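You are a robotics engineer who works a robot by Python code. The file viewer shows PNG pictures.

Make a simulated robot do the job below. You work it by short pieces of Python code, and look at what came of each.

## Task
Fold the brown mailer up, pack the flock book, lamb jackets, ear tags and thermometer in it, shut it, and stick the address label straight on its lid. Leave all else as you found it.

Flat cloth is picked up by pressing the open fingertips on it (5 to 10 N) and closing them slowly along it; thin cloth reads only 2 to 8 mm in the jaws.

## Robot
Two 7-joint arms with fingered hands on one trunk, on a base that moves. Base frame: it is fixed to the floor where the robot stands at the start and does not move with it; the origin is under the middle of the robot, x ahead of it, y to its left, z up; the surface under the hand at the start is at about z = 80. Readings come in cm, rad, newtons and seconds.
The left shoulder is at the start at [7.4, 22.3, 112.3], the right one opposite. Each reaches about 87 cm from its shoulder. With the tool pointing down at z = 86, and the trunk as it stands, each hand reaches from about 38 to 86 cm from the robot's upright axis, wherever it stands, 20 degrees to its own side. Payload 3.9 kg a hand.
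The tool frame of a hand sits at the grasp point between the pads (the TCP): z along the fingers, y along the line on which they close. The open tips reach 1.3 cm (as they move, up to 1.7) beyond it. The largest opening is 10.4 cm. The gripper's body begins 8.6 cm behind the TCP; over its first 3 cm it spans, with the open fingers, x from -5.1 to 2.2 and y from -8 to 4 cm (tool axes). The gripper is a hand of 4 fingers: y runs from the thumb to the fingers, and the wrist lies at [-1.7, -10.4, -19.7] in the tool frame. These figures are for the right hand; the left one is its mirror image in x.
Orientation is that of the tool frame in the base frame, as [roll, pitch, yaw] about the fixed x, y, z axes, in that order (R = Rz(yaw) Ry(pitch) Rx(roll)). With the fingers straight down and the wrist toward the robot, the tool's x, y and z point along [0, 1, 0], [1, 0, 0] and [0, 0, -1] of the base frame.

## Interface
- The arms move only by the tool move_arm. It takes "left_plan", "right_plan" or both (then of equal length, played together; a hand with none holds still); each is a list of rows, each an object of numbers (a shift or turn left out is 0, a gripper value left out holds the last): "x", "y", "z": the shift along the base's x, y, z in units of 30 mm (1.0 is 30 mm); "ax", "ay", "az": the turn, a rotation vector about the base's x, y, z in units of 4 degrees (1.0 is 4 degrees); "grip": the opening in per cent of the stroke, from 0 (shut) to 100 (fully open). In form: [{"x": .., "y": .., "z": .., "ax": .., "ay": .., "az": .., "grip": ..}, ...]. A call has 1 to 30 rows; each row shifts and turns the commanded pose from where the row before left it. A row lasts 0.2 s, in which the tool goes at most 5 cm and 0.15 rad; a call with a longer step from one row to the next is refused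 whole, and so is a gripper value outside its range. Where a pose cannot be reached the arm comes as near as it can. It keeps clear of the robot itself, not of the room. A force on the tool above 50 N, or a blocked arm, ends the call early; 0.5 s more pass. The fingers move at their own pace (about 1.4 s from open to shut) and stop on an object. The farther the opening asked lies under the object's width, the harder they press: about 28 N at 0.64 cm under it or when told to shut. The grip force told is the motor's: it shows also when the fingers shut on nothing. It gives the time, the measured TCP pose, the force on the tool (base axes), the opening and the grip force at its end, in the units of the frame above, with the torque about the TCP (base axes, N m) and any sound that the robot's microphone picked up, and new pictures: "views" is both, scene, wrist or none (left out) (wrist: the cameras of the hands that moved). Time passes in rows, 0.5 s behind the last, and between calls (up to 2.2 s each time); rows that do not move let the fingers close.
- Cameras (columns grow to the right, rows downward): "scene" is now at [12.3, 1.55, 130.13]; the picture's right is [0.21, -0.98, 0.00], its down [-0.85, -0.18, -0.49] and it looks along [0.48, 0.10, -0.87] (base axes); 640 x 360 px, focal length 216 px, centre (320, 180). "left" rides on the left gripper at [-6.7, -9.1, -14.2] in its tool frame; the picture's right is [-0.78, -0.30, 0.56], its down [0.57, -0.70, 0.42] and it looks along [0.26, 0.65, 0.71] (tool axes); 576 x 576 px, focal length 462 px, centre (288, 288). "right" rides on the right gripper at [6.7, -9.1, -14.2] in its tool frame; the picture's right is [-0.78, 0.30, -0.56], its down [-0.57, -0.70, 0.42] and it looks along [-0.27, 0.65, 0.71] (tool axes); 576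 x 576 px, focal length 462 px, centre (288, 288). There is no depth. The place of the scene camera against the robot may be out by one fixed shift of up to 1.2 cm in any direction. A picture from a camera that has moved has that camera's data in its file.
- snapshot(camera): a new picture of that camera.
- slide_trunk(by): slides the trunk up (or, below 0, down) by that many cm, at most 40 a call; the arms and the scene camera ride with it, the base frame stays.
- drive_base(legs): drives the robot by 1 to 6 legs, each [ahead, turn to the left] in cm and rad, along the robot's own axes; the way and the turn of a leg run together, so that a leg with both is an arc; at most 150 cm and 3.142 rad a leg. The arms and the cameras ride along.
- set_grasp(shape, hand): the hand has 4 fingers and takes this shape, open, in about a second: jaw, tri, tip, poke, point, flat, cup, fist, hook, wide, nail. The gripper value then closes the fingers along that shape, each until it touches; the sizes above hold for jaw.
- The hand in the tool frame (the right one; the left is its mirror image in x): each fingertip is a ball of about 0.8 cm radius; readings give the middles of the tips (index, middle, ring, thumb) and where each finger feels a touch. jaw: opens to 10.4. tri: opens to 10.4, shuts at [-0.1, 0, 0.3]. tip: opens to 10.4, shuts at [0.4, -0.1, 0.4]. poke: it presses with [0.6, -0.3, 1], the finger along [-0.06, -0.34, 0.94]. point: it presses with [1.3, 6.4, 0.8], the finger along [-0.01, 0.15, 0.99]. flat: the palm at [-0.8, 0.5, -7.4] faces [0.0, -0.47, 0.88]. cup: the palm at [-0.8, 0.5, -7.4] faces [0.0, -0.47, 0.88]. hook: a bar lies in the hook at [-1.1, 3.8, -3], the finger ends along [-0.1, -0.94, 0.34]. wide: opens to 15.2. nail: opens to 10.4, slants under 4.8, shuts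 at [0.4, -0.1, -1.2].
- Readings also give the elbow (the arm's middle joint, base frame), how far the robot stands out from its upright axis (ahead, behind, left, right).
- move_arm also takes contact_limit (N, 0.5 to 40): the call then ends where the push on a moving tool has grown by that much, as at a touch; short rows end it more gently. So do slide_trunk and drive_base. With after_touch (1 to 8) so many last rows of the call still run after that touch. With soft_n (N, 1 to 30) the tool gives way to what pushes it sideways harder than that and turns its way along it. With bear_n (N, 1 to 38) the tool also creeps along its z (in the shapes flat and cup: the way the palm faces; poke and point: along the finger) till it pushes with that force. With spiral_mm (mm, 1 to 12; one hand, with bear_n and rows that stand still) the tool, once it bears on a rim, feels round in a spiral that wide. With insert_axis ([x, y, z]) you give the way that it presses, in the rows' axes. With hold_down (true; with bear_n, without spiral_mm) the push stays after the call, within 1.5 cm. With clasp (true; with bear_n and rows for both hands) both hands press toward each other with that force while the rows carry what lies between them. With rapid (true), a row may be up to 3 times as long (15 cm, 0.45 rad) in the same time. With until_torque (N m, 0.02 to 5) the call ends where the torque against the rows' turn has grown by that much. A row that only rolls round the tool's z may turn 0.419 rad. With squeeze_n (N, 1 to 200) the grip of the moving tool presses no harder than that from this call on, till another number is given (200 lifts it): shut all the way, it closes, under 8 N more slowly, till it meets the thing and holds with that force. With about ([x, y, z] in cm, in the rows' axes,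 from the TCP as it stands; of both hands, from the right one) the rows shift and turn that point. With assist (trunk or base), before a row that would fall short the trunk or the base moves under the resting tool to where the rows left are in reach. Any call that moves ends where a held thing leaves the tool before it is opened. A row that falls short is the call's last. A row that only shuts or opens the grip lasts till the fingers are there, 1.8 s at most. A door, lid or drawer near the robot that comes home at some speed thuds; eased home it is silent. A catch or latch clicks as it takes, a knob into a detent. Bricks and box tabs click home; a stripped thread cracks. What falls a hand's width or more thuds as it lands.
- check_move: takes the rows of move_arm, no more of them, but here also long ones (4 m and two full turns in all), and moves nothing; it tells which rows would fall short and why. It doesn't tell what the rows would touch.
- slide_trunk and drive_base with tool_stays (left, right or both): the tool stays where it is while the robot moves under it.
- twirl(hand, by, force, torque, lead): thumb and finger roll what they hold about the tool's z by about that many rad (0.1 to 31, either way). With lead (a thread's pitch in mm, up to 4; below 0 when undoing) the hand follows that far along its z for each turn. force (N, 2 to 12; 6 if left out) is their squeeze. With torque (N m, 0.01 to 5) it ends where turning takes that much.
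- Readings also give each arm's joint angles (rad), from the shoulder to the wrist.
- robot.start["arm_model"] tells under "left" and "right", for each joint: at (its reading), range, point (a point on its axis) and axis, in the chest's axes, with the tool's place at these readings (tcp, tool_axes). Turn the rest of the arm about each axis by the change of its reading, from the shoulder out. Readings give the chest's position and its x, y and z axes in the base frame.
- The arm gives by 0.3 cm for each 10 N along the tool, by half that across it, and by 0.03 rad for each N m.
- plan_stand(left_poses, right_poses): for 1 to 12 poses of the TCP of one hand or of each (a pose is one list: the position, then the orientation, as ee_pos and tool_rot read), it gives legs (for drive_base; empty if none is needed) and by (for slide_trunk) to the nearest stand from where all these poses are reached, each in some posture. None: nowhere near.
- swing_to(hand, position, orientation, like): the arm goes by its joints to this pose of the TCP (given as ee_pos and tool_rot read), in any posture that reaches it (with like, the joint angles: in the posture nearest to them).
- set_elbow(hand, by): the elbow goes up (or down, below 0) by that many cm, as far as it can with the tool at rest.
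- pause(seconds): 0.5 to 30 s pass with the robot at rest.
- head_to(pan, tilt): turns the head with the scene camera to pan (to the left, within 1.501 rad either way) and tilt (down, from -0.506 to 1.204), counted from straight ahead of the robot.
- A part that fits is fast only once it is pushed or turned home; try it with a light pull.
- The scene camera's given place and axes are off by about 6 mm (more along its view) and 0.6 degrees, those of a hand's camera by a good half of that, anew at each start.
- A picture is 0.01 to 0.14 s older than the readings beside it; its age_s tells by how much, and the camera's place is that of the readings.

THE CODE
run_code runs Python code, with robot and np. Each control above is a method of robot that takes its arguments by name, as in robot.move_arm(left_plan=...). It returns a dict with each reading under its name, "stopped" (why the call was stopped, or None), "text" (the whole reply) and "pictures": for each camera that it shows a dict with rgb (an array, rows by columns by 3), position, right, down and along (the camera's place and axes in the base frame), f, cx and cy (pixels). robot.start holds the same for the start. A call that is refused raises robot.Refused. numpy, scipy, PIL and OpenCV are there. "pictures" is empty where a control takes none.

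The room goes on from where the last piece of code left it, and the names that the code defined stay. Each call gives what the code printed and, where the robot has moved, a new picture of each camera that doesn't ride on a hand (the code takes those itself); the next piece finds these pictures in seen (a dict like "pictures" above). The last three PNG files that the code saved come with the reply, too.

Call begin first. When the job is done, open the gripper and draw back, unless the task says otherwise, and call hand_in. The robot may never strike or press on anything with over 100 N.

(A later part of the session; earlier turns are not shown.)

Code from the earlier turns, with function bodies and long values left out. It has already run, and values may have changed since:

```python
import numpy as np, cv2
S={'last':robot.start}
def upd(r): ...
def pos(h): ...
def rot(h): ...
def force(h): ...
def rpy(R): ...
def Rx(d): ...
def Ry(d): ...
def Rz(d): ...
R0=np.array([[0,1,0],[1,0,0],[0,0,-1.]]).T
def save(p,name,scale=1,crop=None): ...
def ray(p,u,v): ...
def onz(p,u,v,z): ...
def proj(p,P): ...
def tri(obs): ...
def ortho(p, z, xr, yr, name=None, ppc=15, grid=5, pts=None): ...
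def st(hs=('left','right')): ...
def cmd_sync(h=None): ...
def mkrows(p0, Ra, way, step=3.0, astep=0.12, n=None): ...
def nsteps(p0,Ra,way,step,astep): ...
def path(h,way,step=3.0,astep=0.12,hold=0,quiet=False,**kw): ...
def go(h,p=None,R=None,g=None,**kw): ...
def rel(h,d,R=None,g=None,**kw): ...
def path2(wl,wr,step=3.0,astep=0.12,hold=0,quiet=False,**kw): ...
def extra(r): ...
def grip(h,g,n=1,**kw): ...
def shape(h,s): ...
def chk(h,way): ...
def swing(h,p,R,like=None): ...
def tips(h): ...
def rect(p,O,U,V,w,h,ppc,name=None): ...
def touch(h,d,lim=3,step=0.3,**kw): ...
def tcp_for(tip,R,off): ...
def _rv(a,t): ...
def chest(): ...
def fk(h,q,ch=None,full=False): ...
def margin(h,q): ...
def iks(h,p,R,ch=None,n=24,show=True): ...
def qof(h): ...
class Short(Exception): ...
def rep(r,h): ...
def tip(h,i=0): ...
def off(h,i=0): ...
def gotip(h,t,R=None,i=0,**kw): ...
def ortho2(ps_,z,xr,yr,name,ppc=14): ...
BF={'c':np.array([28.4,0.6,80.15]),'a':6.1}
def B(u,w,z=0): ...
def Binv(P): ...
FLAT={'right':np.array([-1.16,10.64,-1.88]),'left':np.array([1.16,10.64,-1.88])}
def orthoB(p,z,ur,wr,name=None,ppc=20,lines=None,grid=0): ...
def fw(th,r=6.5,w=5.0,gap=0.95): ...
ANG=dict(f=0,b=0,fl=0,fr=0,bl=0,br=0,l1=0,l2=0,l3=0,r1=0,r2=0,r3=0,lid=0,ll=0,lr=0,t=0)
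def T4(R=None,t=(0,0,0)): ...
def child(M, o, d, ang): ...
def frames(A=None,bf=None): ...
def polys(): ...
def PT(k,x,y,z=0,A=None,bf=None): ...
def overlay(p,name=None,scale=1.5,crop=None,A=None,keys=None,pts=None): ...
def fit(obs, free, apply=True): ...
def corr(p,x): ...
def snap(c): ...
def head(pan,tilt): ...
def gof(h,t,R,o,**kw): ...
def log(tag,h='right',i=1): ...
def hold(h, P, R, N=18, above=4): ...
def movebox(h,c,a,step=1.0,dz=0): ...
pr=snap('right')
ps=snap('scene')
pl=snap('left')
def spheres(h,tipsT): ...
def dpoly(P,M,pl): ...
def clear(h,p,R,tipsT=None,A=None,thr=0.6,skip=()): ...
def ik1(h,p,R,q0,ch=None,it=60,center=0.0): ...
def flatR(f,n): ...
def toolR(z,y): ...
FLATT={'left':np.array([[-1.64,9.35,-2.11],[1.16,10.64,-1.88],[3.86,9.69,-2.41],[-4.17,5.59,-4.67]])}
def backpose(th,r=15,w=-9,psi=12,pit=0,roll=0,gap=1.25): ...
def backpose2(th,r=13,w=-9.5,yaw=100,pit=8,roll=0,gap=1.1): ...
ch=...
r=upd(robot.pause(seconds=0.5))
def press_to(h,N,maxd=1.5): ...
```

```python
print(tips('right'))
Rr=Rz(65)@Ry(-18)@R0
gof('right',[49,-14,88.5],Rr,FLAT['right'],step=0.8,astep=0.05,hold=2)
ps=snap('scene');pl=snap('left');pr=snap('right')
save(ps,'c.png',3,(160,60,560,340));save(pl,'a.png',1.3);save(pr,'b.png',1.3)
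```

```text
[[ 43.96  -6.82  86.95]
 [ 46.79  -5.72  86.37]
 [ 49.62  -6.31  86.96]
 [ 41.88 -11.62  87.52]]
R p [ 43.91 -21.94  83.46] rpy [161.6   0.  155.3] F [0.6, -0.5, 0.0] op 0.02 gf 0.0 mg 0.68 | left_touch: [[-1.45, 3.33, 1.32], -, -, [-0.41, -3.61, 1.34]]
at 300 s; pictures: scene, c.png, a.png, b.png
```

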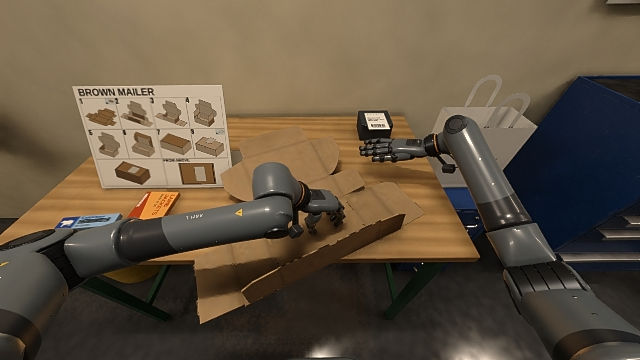

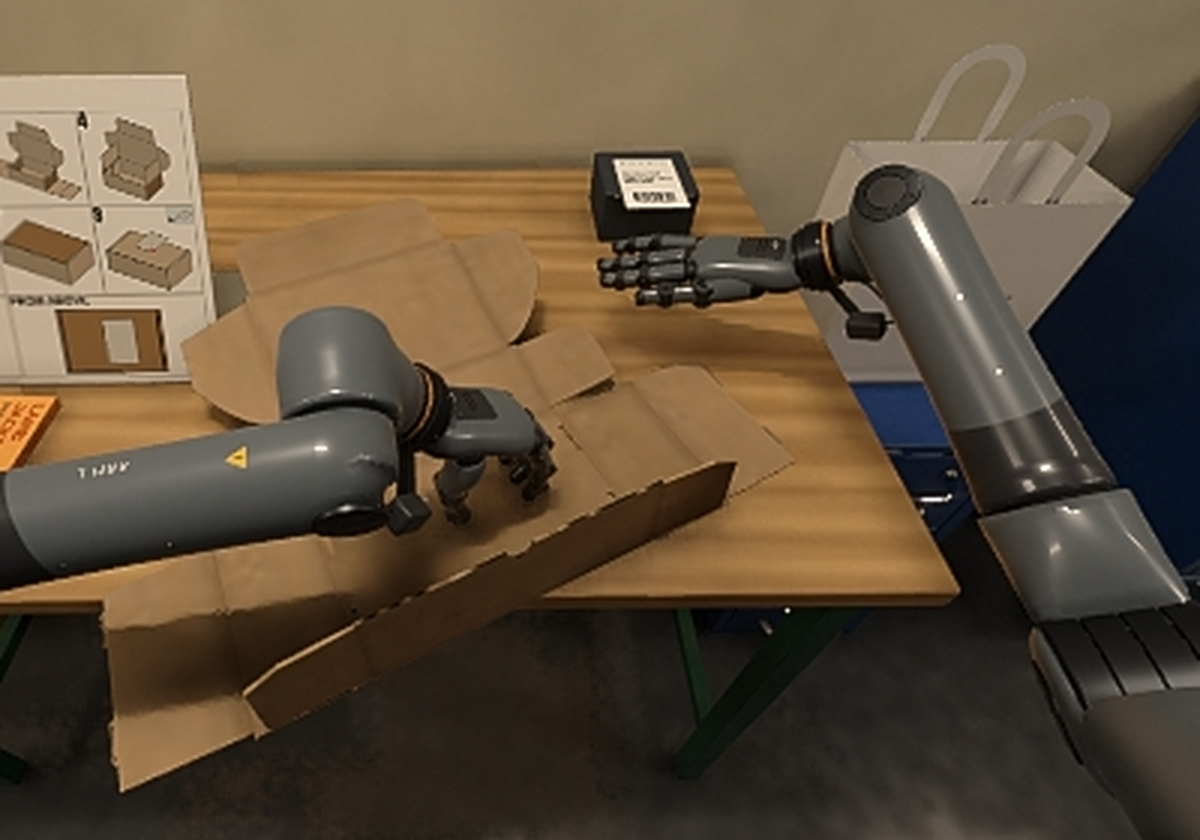

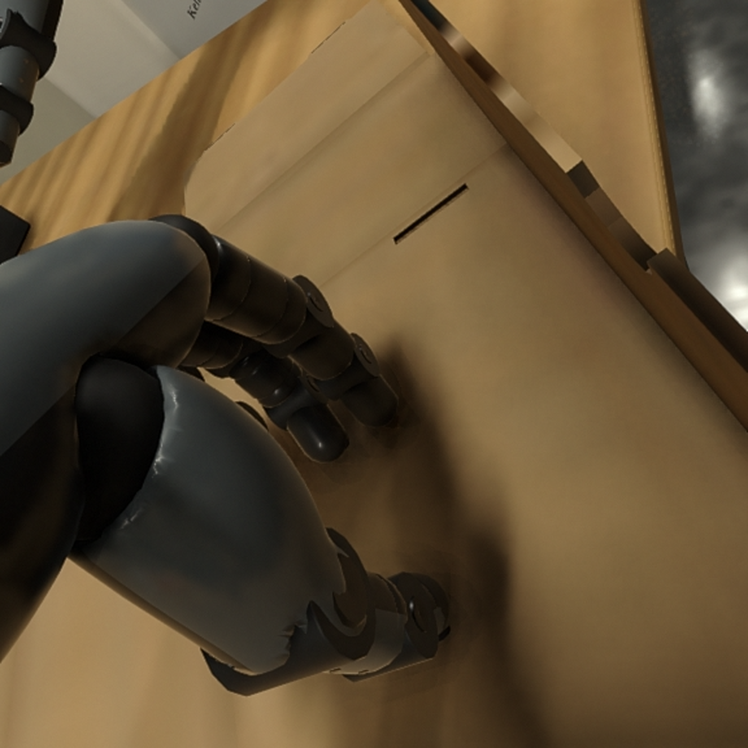

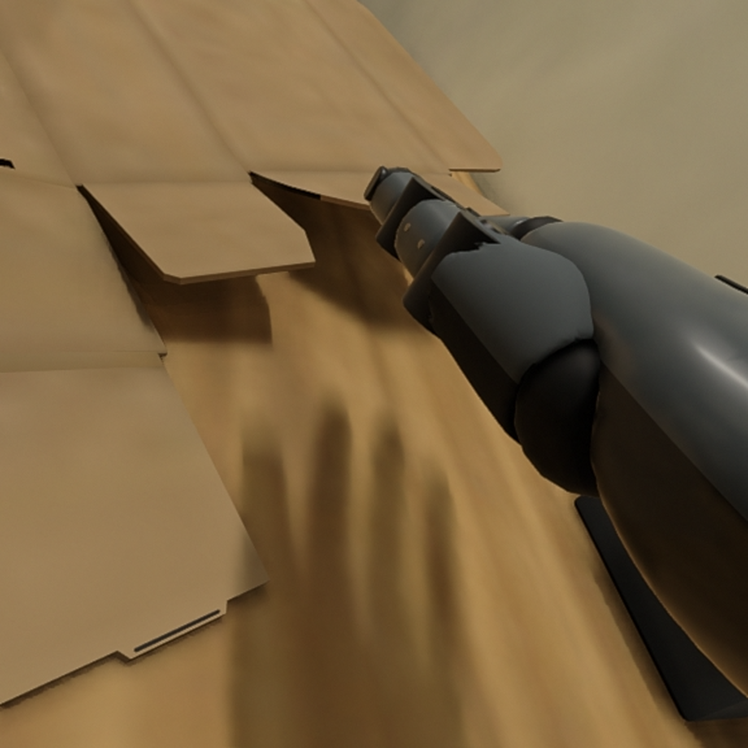

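```python
k=1.3
fit([(pl,395/k,241/k,'base',-2.7,-12.5),(pl,466/k,187/k,'base',-6.1,-12.5),(pr,80/k,186/k,'base',8.5,-12.8),(pr,268/k,582/k,'r3',7.7,8),(pr,165/k,354/k,'r1',8.5,8.45),(ps,160+122/3,60+792/3,'l3',7.7,8)],['cx','cy','a'])
fit([(pr,251/k,173/k,'b',8.4,-12.3),(pr,314/k,264/k,'br',7.8,6.6),(pr,448/k,170/k,'lid',16.3,-11.6),(pr,497/k,168/k,'t',6.8,-11.0)],['b','br','lid'])
rel('left',[0,0,3],step=1); rel('left',[-2,3,9])
Rr=Rz(40)@Ry(-10)@R0
gof('right',[42,-18,100],Rr,FLAT['right'])
r=upd(robot.drive_base(legs=[[-14,0]])); print(r['robot x, y, heading']); st()
shape('right','jaw'); grip('right',45)
overlay(snap('scene'),'c.png',3,(160,60,560,300))
```

```text
{'cx': np.float64(22.1), 'cy': np.float64(0.2), 'a': np.float64(25.9)} res [ 5.4  6.4  5.5  6.5 -4.7 -0.8  7.3  4.1  2.6  5.5 -6.4  6.4]
{'b': np.float64(17.6), 'br': np.float64(15.1), 'lid': np.float64(-3.7)} res [ 0.8 -0.5  4.5  1.1  3.2  3.1  4.9  2.9]
L p [24.22 -1.46 83.67] rpy [-179.8    0.2   28. ] F [-0.5, -0.6, 0.2] op 4.74 gf 0.1 mg 0.25 | 
L p [22.03  1.66 92.52] rpy [-179.8    0.1   28. ] F [-0.1, -0.3, 0.9] op 4.69 gf 0.0 mg 0.07 | 
R p [ 33.32 -23.72  96.31] rpy [170.2   0.2 129.6] F [-1.5, -0.1, -0.1] op 0.02 gf 0.1 mg 0.30 | 
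[-34.23, -0.33, 0.007]
left p [ 8.48  1.67 92.59] rpy [-179.8    0.    28.1] F [0.7, 0.5, -0.3] open 4.69 gf 0.1 q [ 0.87  1.07 -0.86  2.44  1.16 -1.15  0.41] elb [ -8.24  43.79 105.37]
right p [ 19.49 -23.73  96.33] rpy [170.3   0.1 129.5] F [-1.1, 0.3, 0.2] open 0.02 gf 0.0 q [ 0.27  0.83  0.06  2.21  1.16 -1.43 -0.04] elb [-17.37 -43.26  93.91]
t 306.1 stopped None
right jaw [[1.26, 6.01, 0.12], [-1.16, 6.24, 0.36], [-3.48, 6.34, -0.11], [0.86, -5.33, 0.46]] []
R p [ 19.48 -23.8   96.42] rpy [170.2   0.1 129.8] F [0.4, 0.1, -0.2] op 4.63 gf 0.0 mg 0.30 |
at 309 s; pictures: scene, c.png
```

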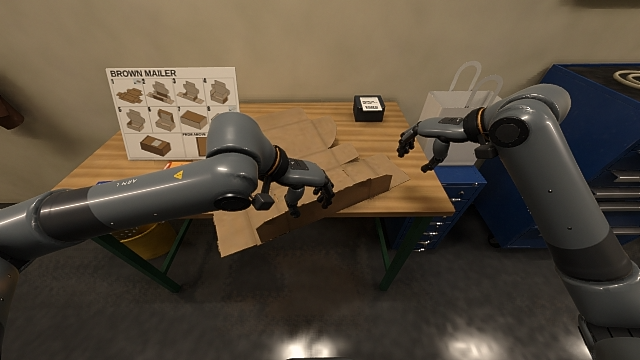

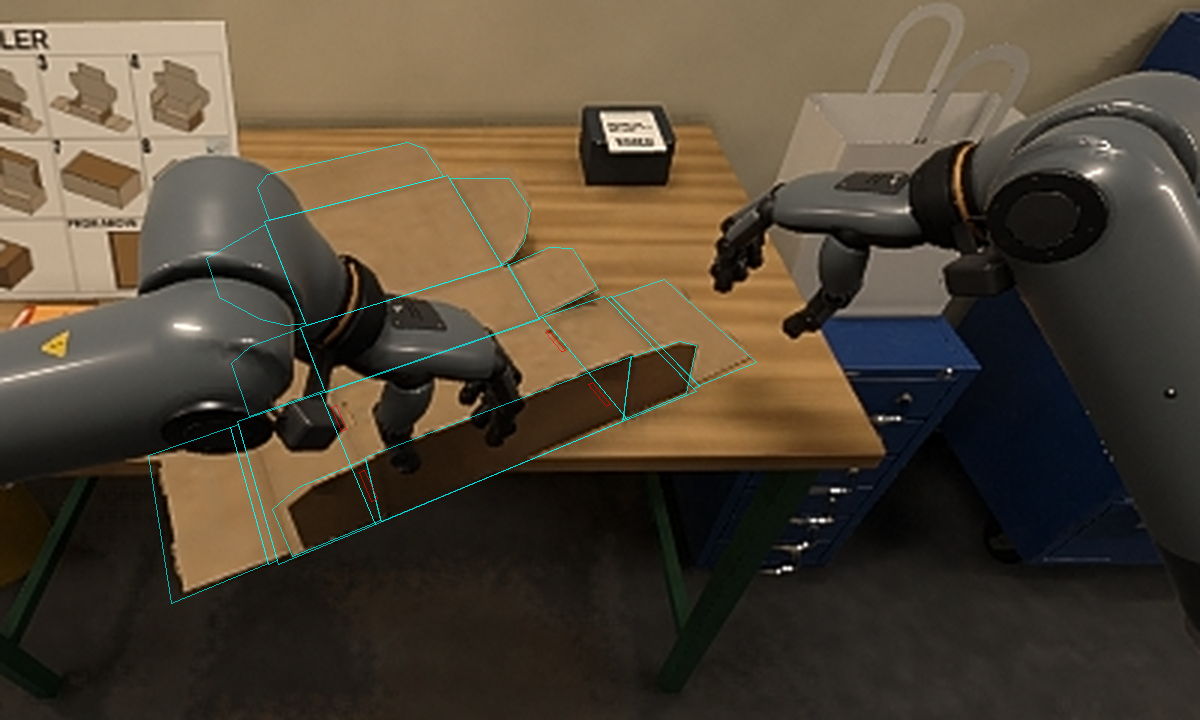

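```python
BF['c'][:2]=[22.4,-0.6]
RL=Rz(BF['a']-12)@R0;RR=Rz(BF['a']+12)@R0
go('right',B(-7.8,-9.5,14),RR)
go('left',B(-7.8,9,13),RL)
path2([(B(-7.8,9,6),RL)],[(B(-7.8,-9.5,6),RR)],step=1.0,contact_limit=4)
def grip2(g,**kw):
    r=upd(robot.move_arm(left_plan=[{'grip':float(g)}],right_plan=[{'grip':float(g)}],**kw));rep(r,'left');rep(r,'right')
grip2(0,squeeze_n=14)
def movebox2(c,a,n=6,**kw):
    c=np.array([c[0],c[1],BF['c'][2]]);W={'left':[],'right':[]}
    for s in np.linspace(0,1,n+1)[1:]:
        Rd=Rz((a-BF['a'])*s);cc=BF['c']+(c-BF['c'])*s
        for h in W: W[h].append((cc+Rd@(pos(h)-BF['c']),Rd@rot(h)))
    path2(W['left'],W['right'],step=1.0,astep=0.04,hold=2,**kw)
    BF['c']=c;BF['a']=a
movebox2((24.5,-2),-12)
overlay(snap('scene'),'c.png',3,(160,60,560,300))
```

```text
R p [ 19.44 -12.7   94.16] rpy [-179.9   -0.1  127.7] F [0.6, -0.3, -0.9] op 4.71 gf 0.1 mg 0.32 | 
L p [11.45  4.22 93.01] rpy [-179.8    0.2  103.9] F [0.2, 0.3, 0.4] op 4.69 gf 0.1 mg 0.05 | 
L p [11.48  3.89 86.24] rpy [-180.    -0.3  103.8] F [0.2, -0.5, -0.6] op 4.69 gf 0.0 mg 0.17 | 
R p [ 19.48 -12.41  85.99] rpy [-179.9   -0.1  127.7] F [-0.4, 0.1, -0.3] op 4.71 gf 0.1 mg 0.36 | 
L p [11.49  3.89 86.27] rpy [180.   -0.2 103.9] F [1.3, -0.3, 1.1] op 0.0 gf 13.7 mg 0.17 | left_touch: [[-0.77, -0.05, 0.45], [1.02, -0.34, 0.27], -, [0.17, -0.47, 0.38]] ; right_touch: [[0.75, 0.2, 0.44], [-1.04, -0.24, 0.35], -, [-0.11, -0.3, 0.34]]
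R p [ 19.51 -12.43  86.02] rpy [179.7  -0.1 127.9] F [0.3, 0.2, 0.2] op 0.02 gf 14.2 mg 0.36 | left_touch: [[-0.77, -0.05, 0.45], [1.02, -0.34, 0.27], -, [0.17, -0.47, 0.38]] ; right_touch: [[0.75, 0.2, 0.44], [-1.04, -0.24, 0.35], -, [-0.11, -0.3, 0.34]]
L p [18.54  8.35 86.48] rpy [179.9  -0.2  66.3] F [-0.2, -0.6, 1.5] op 0.0 gf 14.0 mg 0.28 | left_touch: [[-0.81, 0.11, 0.56], [0.97, -0.24, 0.19], -, [0.04, -0.49, 0.26]] ; right_touch: [[0.77, 0.07, 0.43], [-0.97, -0.2, 0.2], [-2.81, -0.56, 0.0], [-0.1, -0.25, 0.26]]
R p [14.96 -9.74 86.16] rpy [180.   -0.1  90.1] F [0.6, 1.5, -0.9] op 0.02 gf 14.4 mg 0.23 | left_touch: [[-0.81, 0.11, 0.56], [0.97, -0.24, 0.19], -, [0.04, -0.49, 0.26]] ; right_touch: [[0.77, 0.07, 0.43], [-0.97, -0.2, 0.2], [-2.81, -0.56, 0.0], [-0.1, -0.25, 0.26]]
at 324 s; pictures: scene, c.png
```

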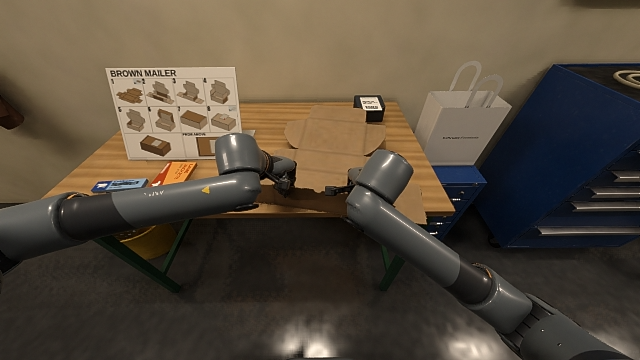

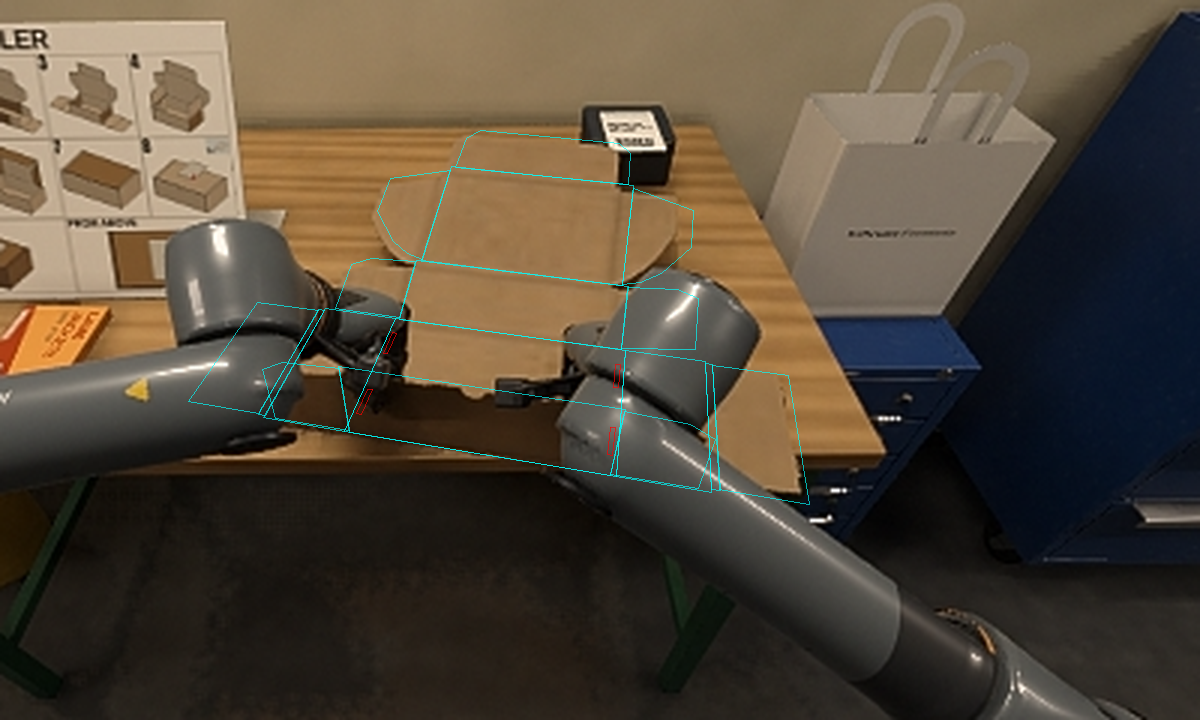

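```python
movebox2((23.5,-0.5),-13,n=2)
grip2(45)
path2([(pos('left')+[0,0,7],None)],[(pos('right')+[0,0,8],None)],step=1.5)
Rr=Rz(45)@Ry(-10)@R0
go('right',[25,-27,96],Rr)
shape('right','flat')
Rl=Rz(-70)@R0
go('left',B(0,3,12),Rl)
grip('left',75)
go('left',B(0.5,2,6),Rl)
pl=snap('left');overlay(pl,'a.png',1.3)
overlay(snap('right'),'b.png',1.3)
overlay(snap('scene'),'c.png',3,(160,60,560,300))
```

```text
L p [17.75 10.04 86.37] rpy [179.8  -0.2  65.3] F [0.0, -1.9, 0.2] op 0.0 gf 14.4 mg 0.24 | left_touch: [[-0.77, 0.1, 0.56], [0.98, -0.3, 0.26], -, [0.03, -0.43, 0.28]] ; right_touch: [[0.79, 0.14, 0.37], [-1.02, -0.2, 0.2], [-2.81, -0.57, 0.07], [-0.16, -0.3, 0.23]]
R p [13.98 -7.9  86.14] rpy [179.9   0.3  89.1] F [-0.2, 1.0, 0.7] op 0.02 gf 13.6 mg 0.23 | left_touch: [[-0.77, 0.1, 0.56], [0.98, -0.3, 0.26], -, [0.03, -0.43, 0.28]] ; right_touch: [[0.79, 0.14, 0.37], [-1.02, -0.2, 0.2], [-2.81, -0.57, 0.07], [-0.16, -0.3, 0.23]]
L p [17.74 10.05 86.33] rpy [179.8  -0.2  65.1] F [1.0, 0.8, 0.4] op 4.66 gf 0.0 mg 0.24 | 
R p [14.   -7.91 86.17] rpy [179.9   0.3  89.1] F [0.8, -0.1, -0.8] op 4.45 gf 0.0 mg 0.23 | 
L p [17.73 10.07 93.36] rpy [179.8  -0.2  65.1] F [-0.1, -0.3, -1.4] op 4.71 gf 0.1 mg 0.19 | 
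R p [13.99 -7.77 94.21] rpy [179.9   0.3  89.1] F [-0.1, 0.1, 0.6] op 4.41 gf 0.1 mg 0.02 | 
R p [ 25.04 -27.14  95.77] rpy [169.5  -0.1 135. ] F [0.6, 0.4, 0.3] op 4.41 gf 0.1 mg 0.49 | 
right flat [[1.66, 9.45, -2.22], [-1.12, 9.75, -1.19], [-3.78, 9.33, -1.84], [4.5, 5.33, -4.5]] []
L p [24.12  2.31 92.24] rpy [-179.7    0.2   19.9] F [-0.8, 0.2, 0.9] op 4.67 gf 0.1 mg 0.73 | left_touch: [-, -, -, [0.58, -2.78, 0.69]]
L p [24.11  2.22 92.18] rpy [-179.6    0.2   20.1] F [0.0, -0.4, -0.2] op 7.94 gf 0.1 mg 0.72 | 
L p [24.52  1.68 86.21] rpy [179.9  -0.3  19.9] F [-2.2, 1.9, 1.5] op 7.77 gf 0.0 mg 0.77 | left_touch: [-, -, -, [0.37, -4.74, 0.55]]
at 336 s; pictures: scene, a.png, b.png, c.png
```

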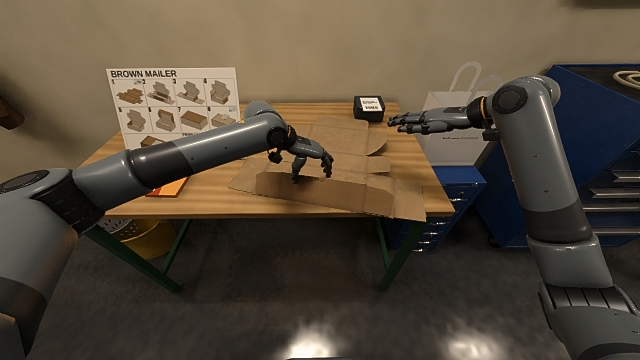

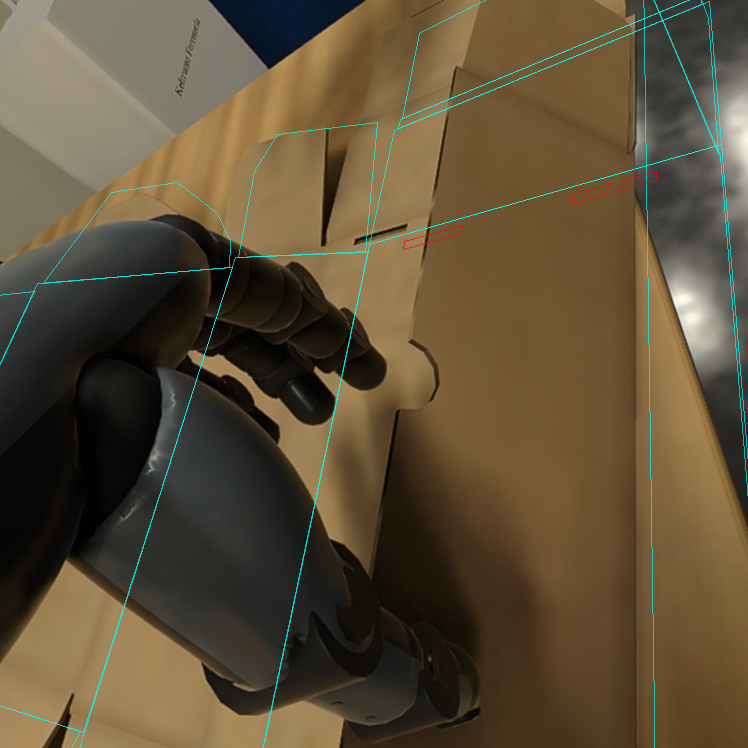

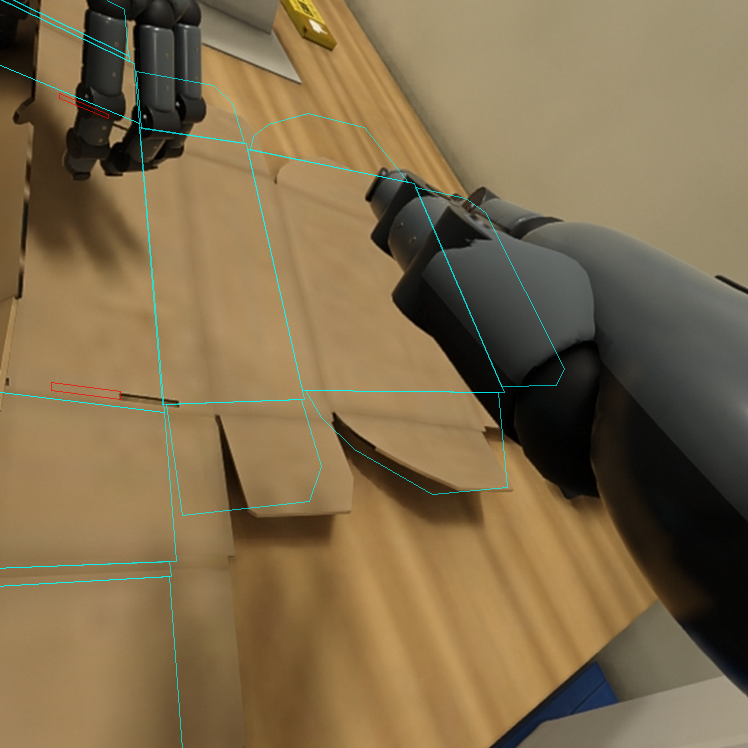

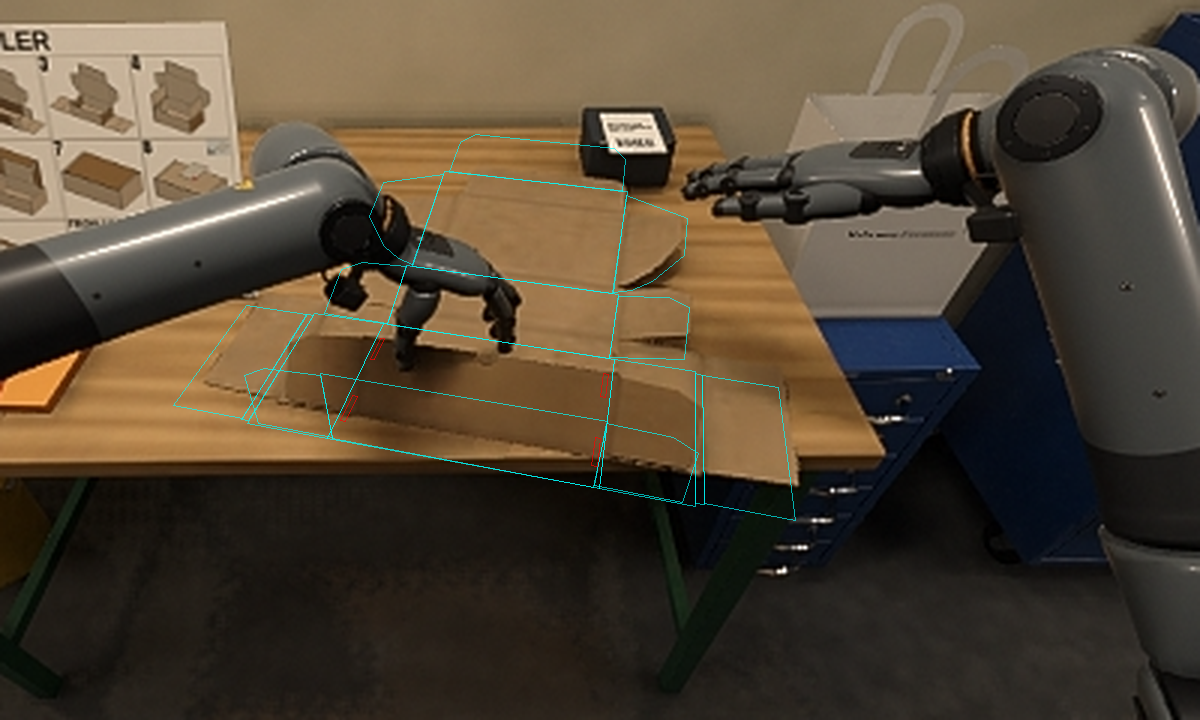

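```python
rel('left',[-2,0,9],step=1.0)
rel('left',[0,3,6])
ps=snap('scene');pl=snap('left');pr=snap('right')
save(ps,'c.png',3,(160,60,560,300));save(pl,'a.png',1.3);save(pr,'b.png',1.3)
```

```text
L p [22.46  1.55 95.25] rpy [179.6  -0.3  19.7] F [0.6, -0.5, -0.3] op 7.7 gf 0.0 mg 0.64 | 
L p [ 22.45   4.5  101.04] rpy [179.6  -0.3  19.7] F [-0.7, 0.7, 0.1] op 7.7 gf 0.1 mg 0.65 |
at 340 s; pictures: scene, c.png, a.png, b.png
```

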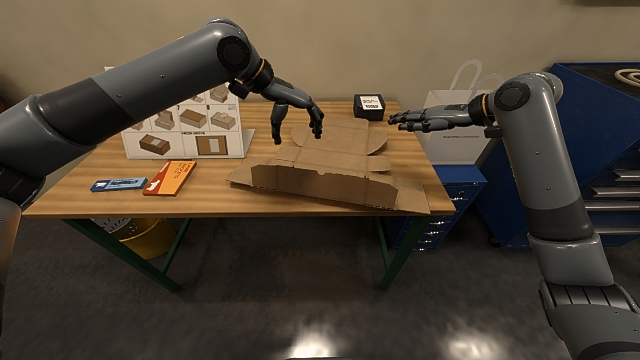

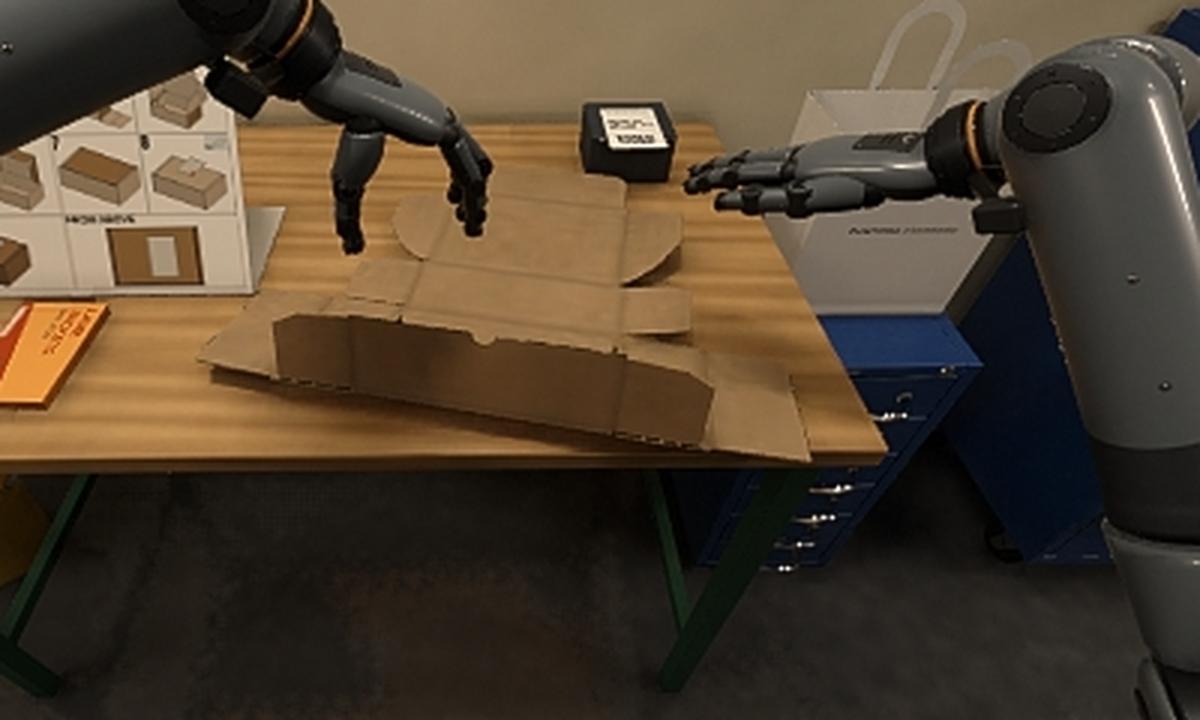

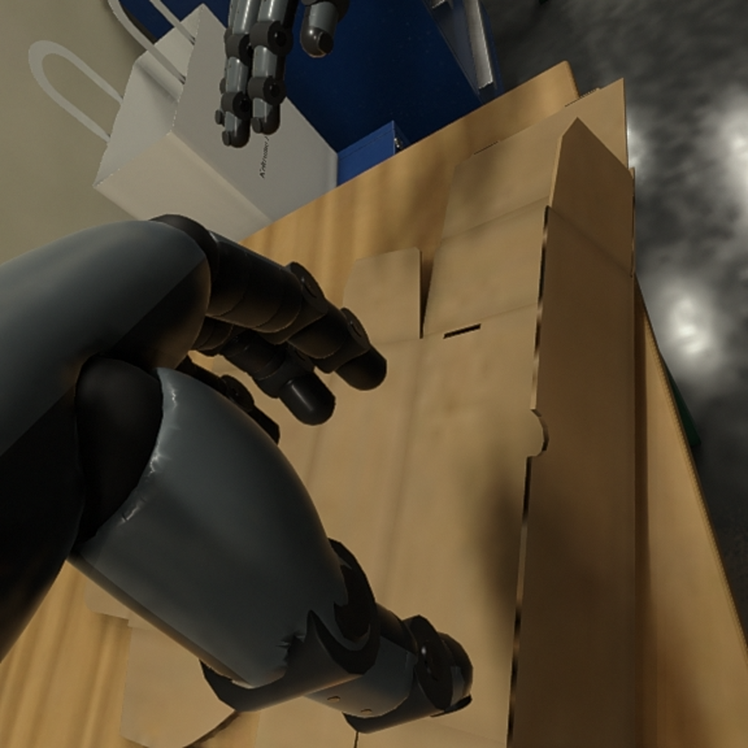

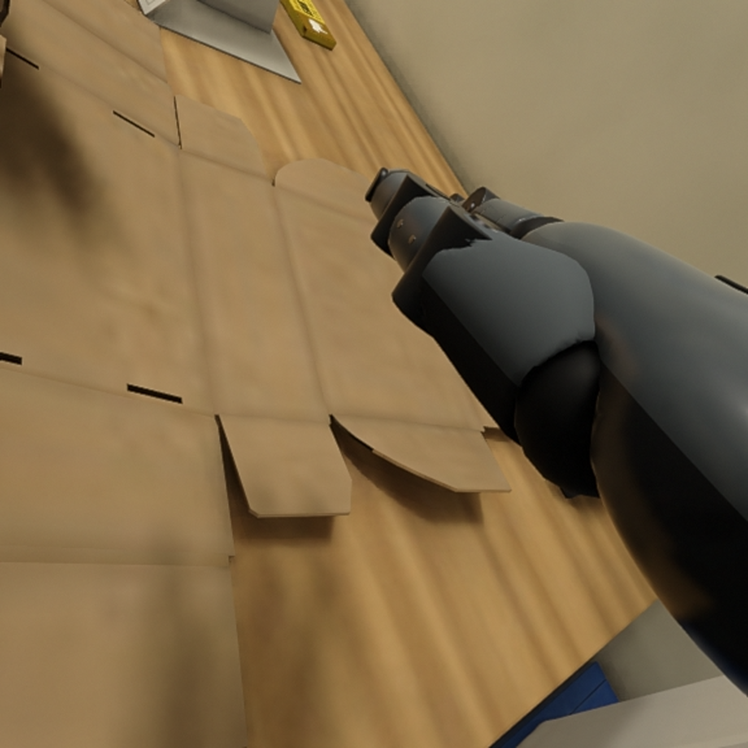

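```python
k=1.3
ANG.update(b=0,lid=0,br=18,lr=20)
fit([(pr,217/k,415/k,'base',8.5,-12.8),(pr,330/k,415/k,'b',8.4,-12.3),(pr,180/k,148/k,'base',8.5,12.8),(pr,274/k,185/k,'b',8.4,12.3),(pl,422/k,338/k,'base',8.5,-12.8)],['cx','cy','a'])
print(PT('t',7.6,-9.5),PT('t',5.8,-11.2))
N,e=tri([(pl,530/k,433/k),(ps,160+484/3,60+335/3)]);print(N,Binv(N),e)
print(tri([(pl,548/k,206/k),(ps,160+620/3,60+351/3)]))
```

```text
{'cx': np.float64(26.6), 'cy': np.float64(-1.5), 'a': np.float64(-13.1)} res [ 0.1  0.9 -0.9  6.9  0.2 -2.  -2.6  0.9 -1.2  7.5]
[ 64.13 -19.99  80.15] [ 61.99 -21.24  80.15]
[20.99 -1.06 90.7 ] [-5.56 -0.85 10.55] [0.034301366370401376, 0.03430136637039006]
(array([ 17.57, -12.36,  92.12]), [0.06944109936441589, 0.06944109936441772])
at 340 s; pictures: none, as the robot has not moved
```

```python
grip('left',45)
Rp=Rz(BF['a'])@R0
go('left',B(-6,3.5,15),Rp); go('left',B(-6.2,3.5,8.3),Rp,step=1.0,contact_limit=4)
grip('left',0,squeeze_n=14)
rel('left',[-4.5,0.8,0],step=0.8,hold=2)
BF['c']+=[-4.3,0.8,0]
grip('left',50)
rel('left',[0,0,6],step=1.5)
Rl=Rz(BF['a']-72)@R0
go('left',B(2,2,15),Rl); grip('left',75)
go('left',B(2,2,7),Rl,step=1.5,contact_limit=4)
pl=snap('left');overlay(pl,'a.png',1.3)
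overlay(snap('scene'),'c.png',3,(160,60,560,300))
```

```text
L p [ 22.44   4.48 101.03] rpy [179.7  -0.1  19.6] F [1.0, 0.0, 0.0] op 4.66 gf 0.1 mg 0.65 | 
L p [21.7   3.36 95.36] rpy [179.9  -0.1  77.1] F [0.3, -0.1, 0.4] op 4.65 gf 0.1 mg 0.39 | 
L p [21.35  3.24 88.35] rpy [179.9  -0.1  77.1] F [0.3, -0.7, 0.6] op 4.65 gf 0.0 mg 0.41 | 
L p [21.24  3.3  88.4 ] rpy [-180.    -0.1   77.1] F [-1.0, -0.1, 0.1] op 0.02 gf 13.6 mg 0.41 | left_touch: [[-0.73, -0.35, 0.28], [1.1, -0.18, 0.06], [2.95, -0.24, -0.05], [-0.01, -0.59, 0.37]]
L p [16.78  3.99 88.38] rpy [180.    0.   77.3] F [0.0, -0.6, 0.3] op 0.02 gf 14.3 mg 0.24 | left_touch: [[-0.7, -0.18, 0.33], [1.12, -0.25, 0.3], [2.94, -0.3, -0.09], [0.03, -0.57, 0.32]]
L p [16.79  3.99 88.39] rpy [180.   -0.1  77.2] F [-0.2, 0.3, 0.3] op 5.1 gf 0.0 mg 0.24 | 
L p [16.79  4.02 94.39] rpy [180.   -0.1  77.2] F [0.2, -0.1, -0.5] op 5.1 gf 0.0 mg 0.20 | 
L p [24.57  0.85 95.09] rpy [-180.     0.5    4.2] F [0.1, 0.3, 0.2] op 5.1 gf 0.0 mg 0.83 | 
L p [24.58  0.87 95.08] rpy [-180.     0.3    4.5] F [-0.1, -0.6, -0.1] op 7.65 gf 0.2 mg 0.84 | 
L p [24.81  0.75 87.29] rpy [-180.     0.2    4.8] F [-0.4, -0.4, 1.1] op 7.67 gf 0.1 mg 0.93 |
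at 361 s; pictures: scene, a.png, c.png
```

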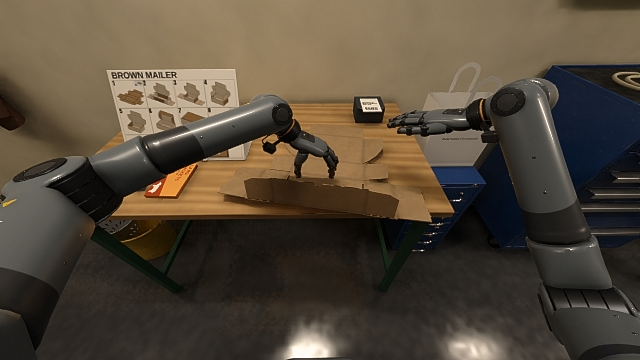

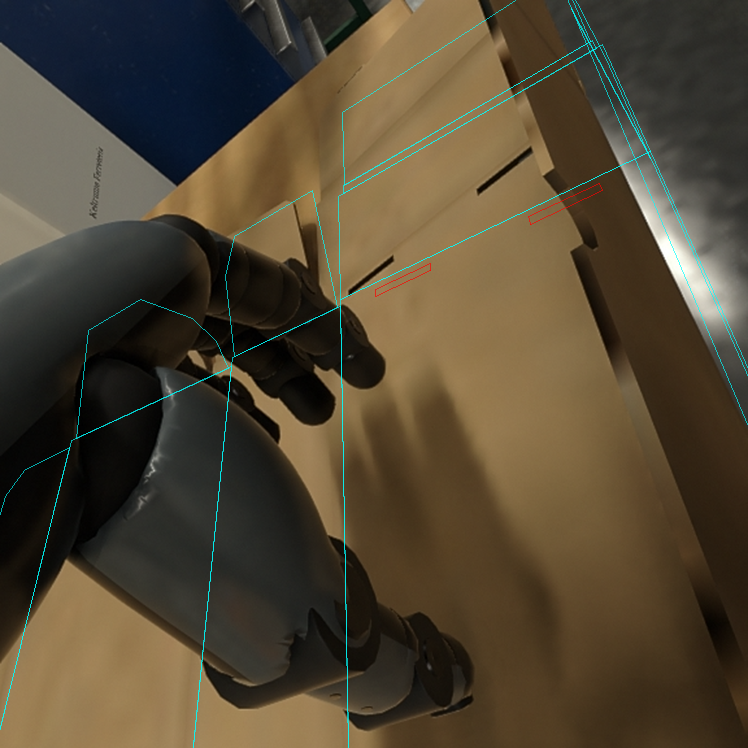

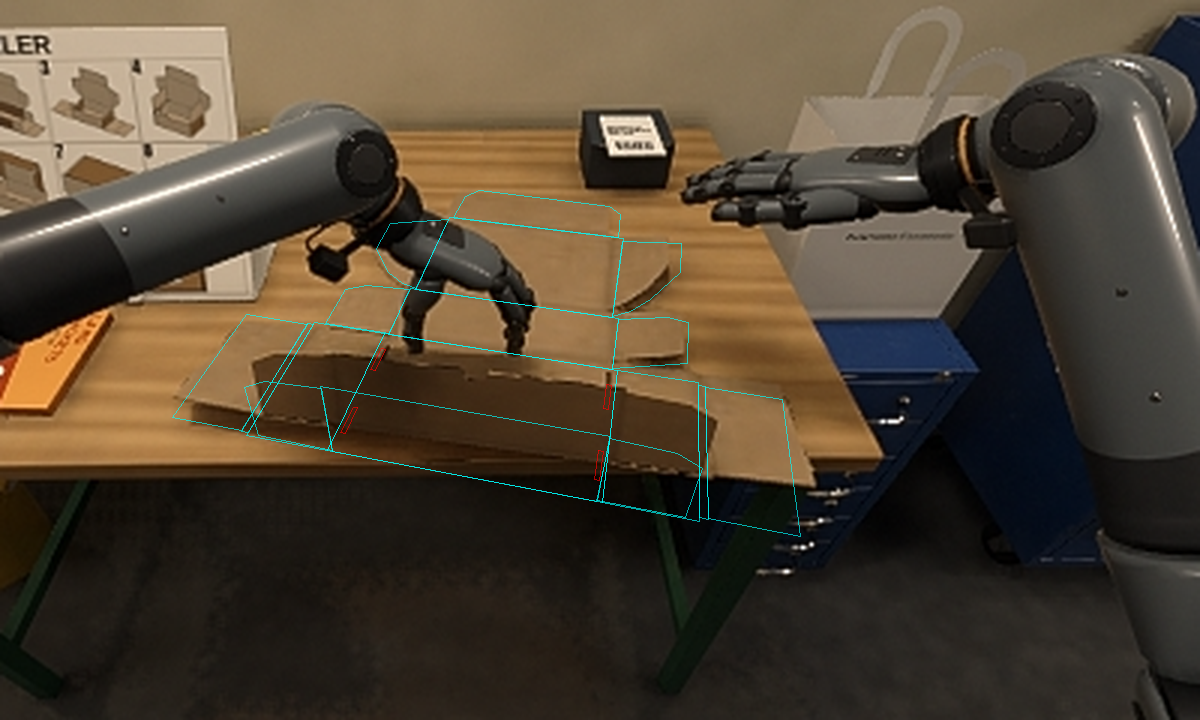

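```python
BF['c']=B(1.0,0,0)
r=upd(robot.drive_base(legs=[[13,0]],tool_stays='both')); print(r['robot x, y, heading'])
go('left',B(1.0,2,1.7),Rl,step=0.8)
press_to('left',17,2.0)
print(Binv(tips('left')))
ANG.update(b=17.5,lid=-3)
pl=snap('left');overlay(pl,'a.png',1.3)
ps=snap('scene');overlay(ps,'c.png',3,(160,60,560,340))
pr=snap('right');overlay(pr,'b.png',1.3)
```

```text
[-21.63, 0.12, 0.002]
L p [24.59  0.95 81.75] rpy [180.   -0.1   4.8] F [-0.4, 0.1, 0.9] op 7.67 gf 0.1 mg 0.39 | 
L p [24.7   0.93 81.45] rpy [179.3  -0.7   4.6] F [-0.6, 4.7, 17.1] op 7.56 gf 0.2 mg 0.40 | left_touch: [-, [0.75, 4.51, 1.22], -, [-0.42, -5.5, 1.04]]
[[ 1.33 -2.64  0.95]
 [ 3.38 -1.77  0.91]
 [ 5.69 -1.34  1.3 ]
 [-0.45  6.72  0.93]]
at 369 s; pictures: scene, a.png, c.png, b.png
```

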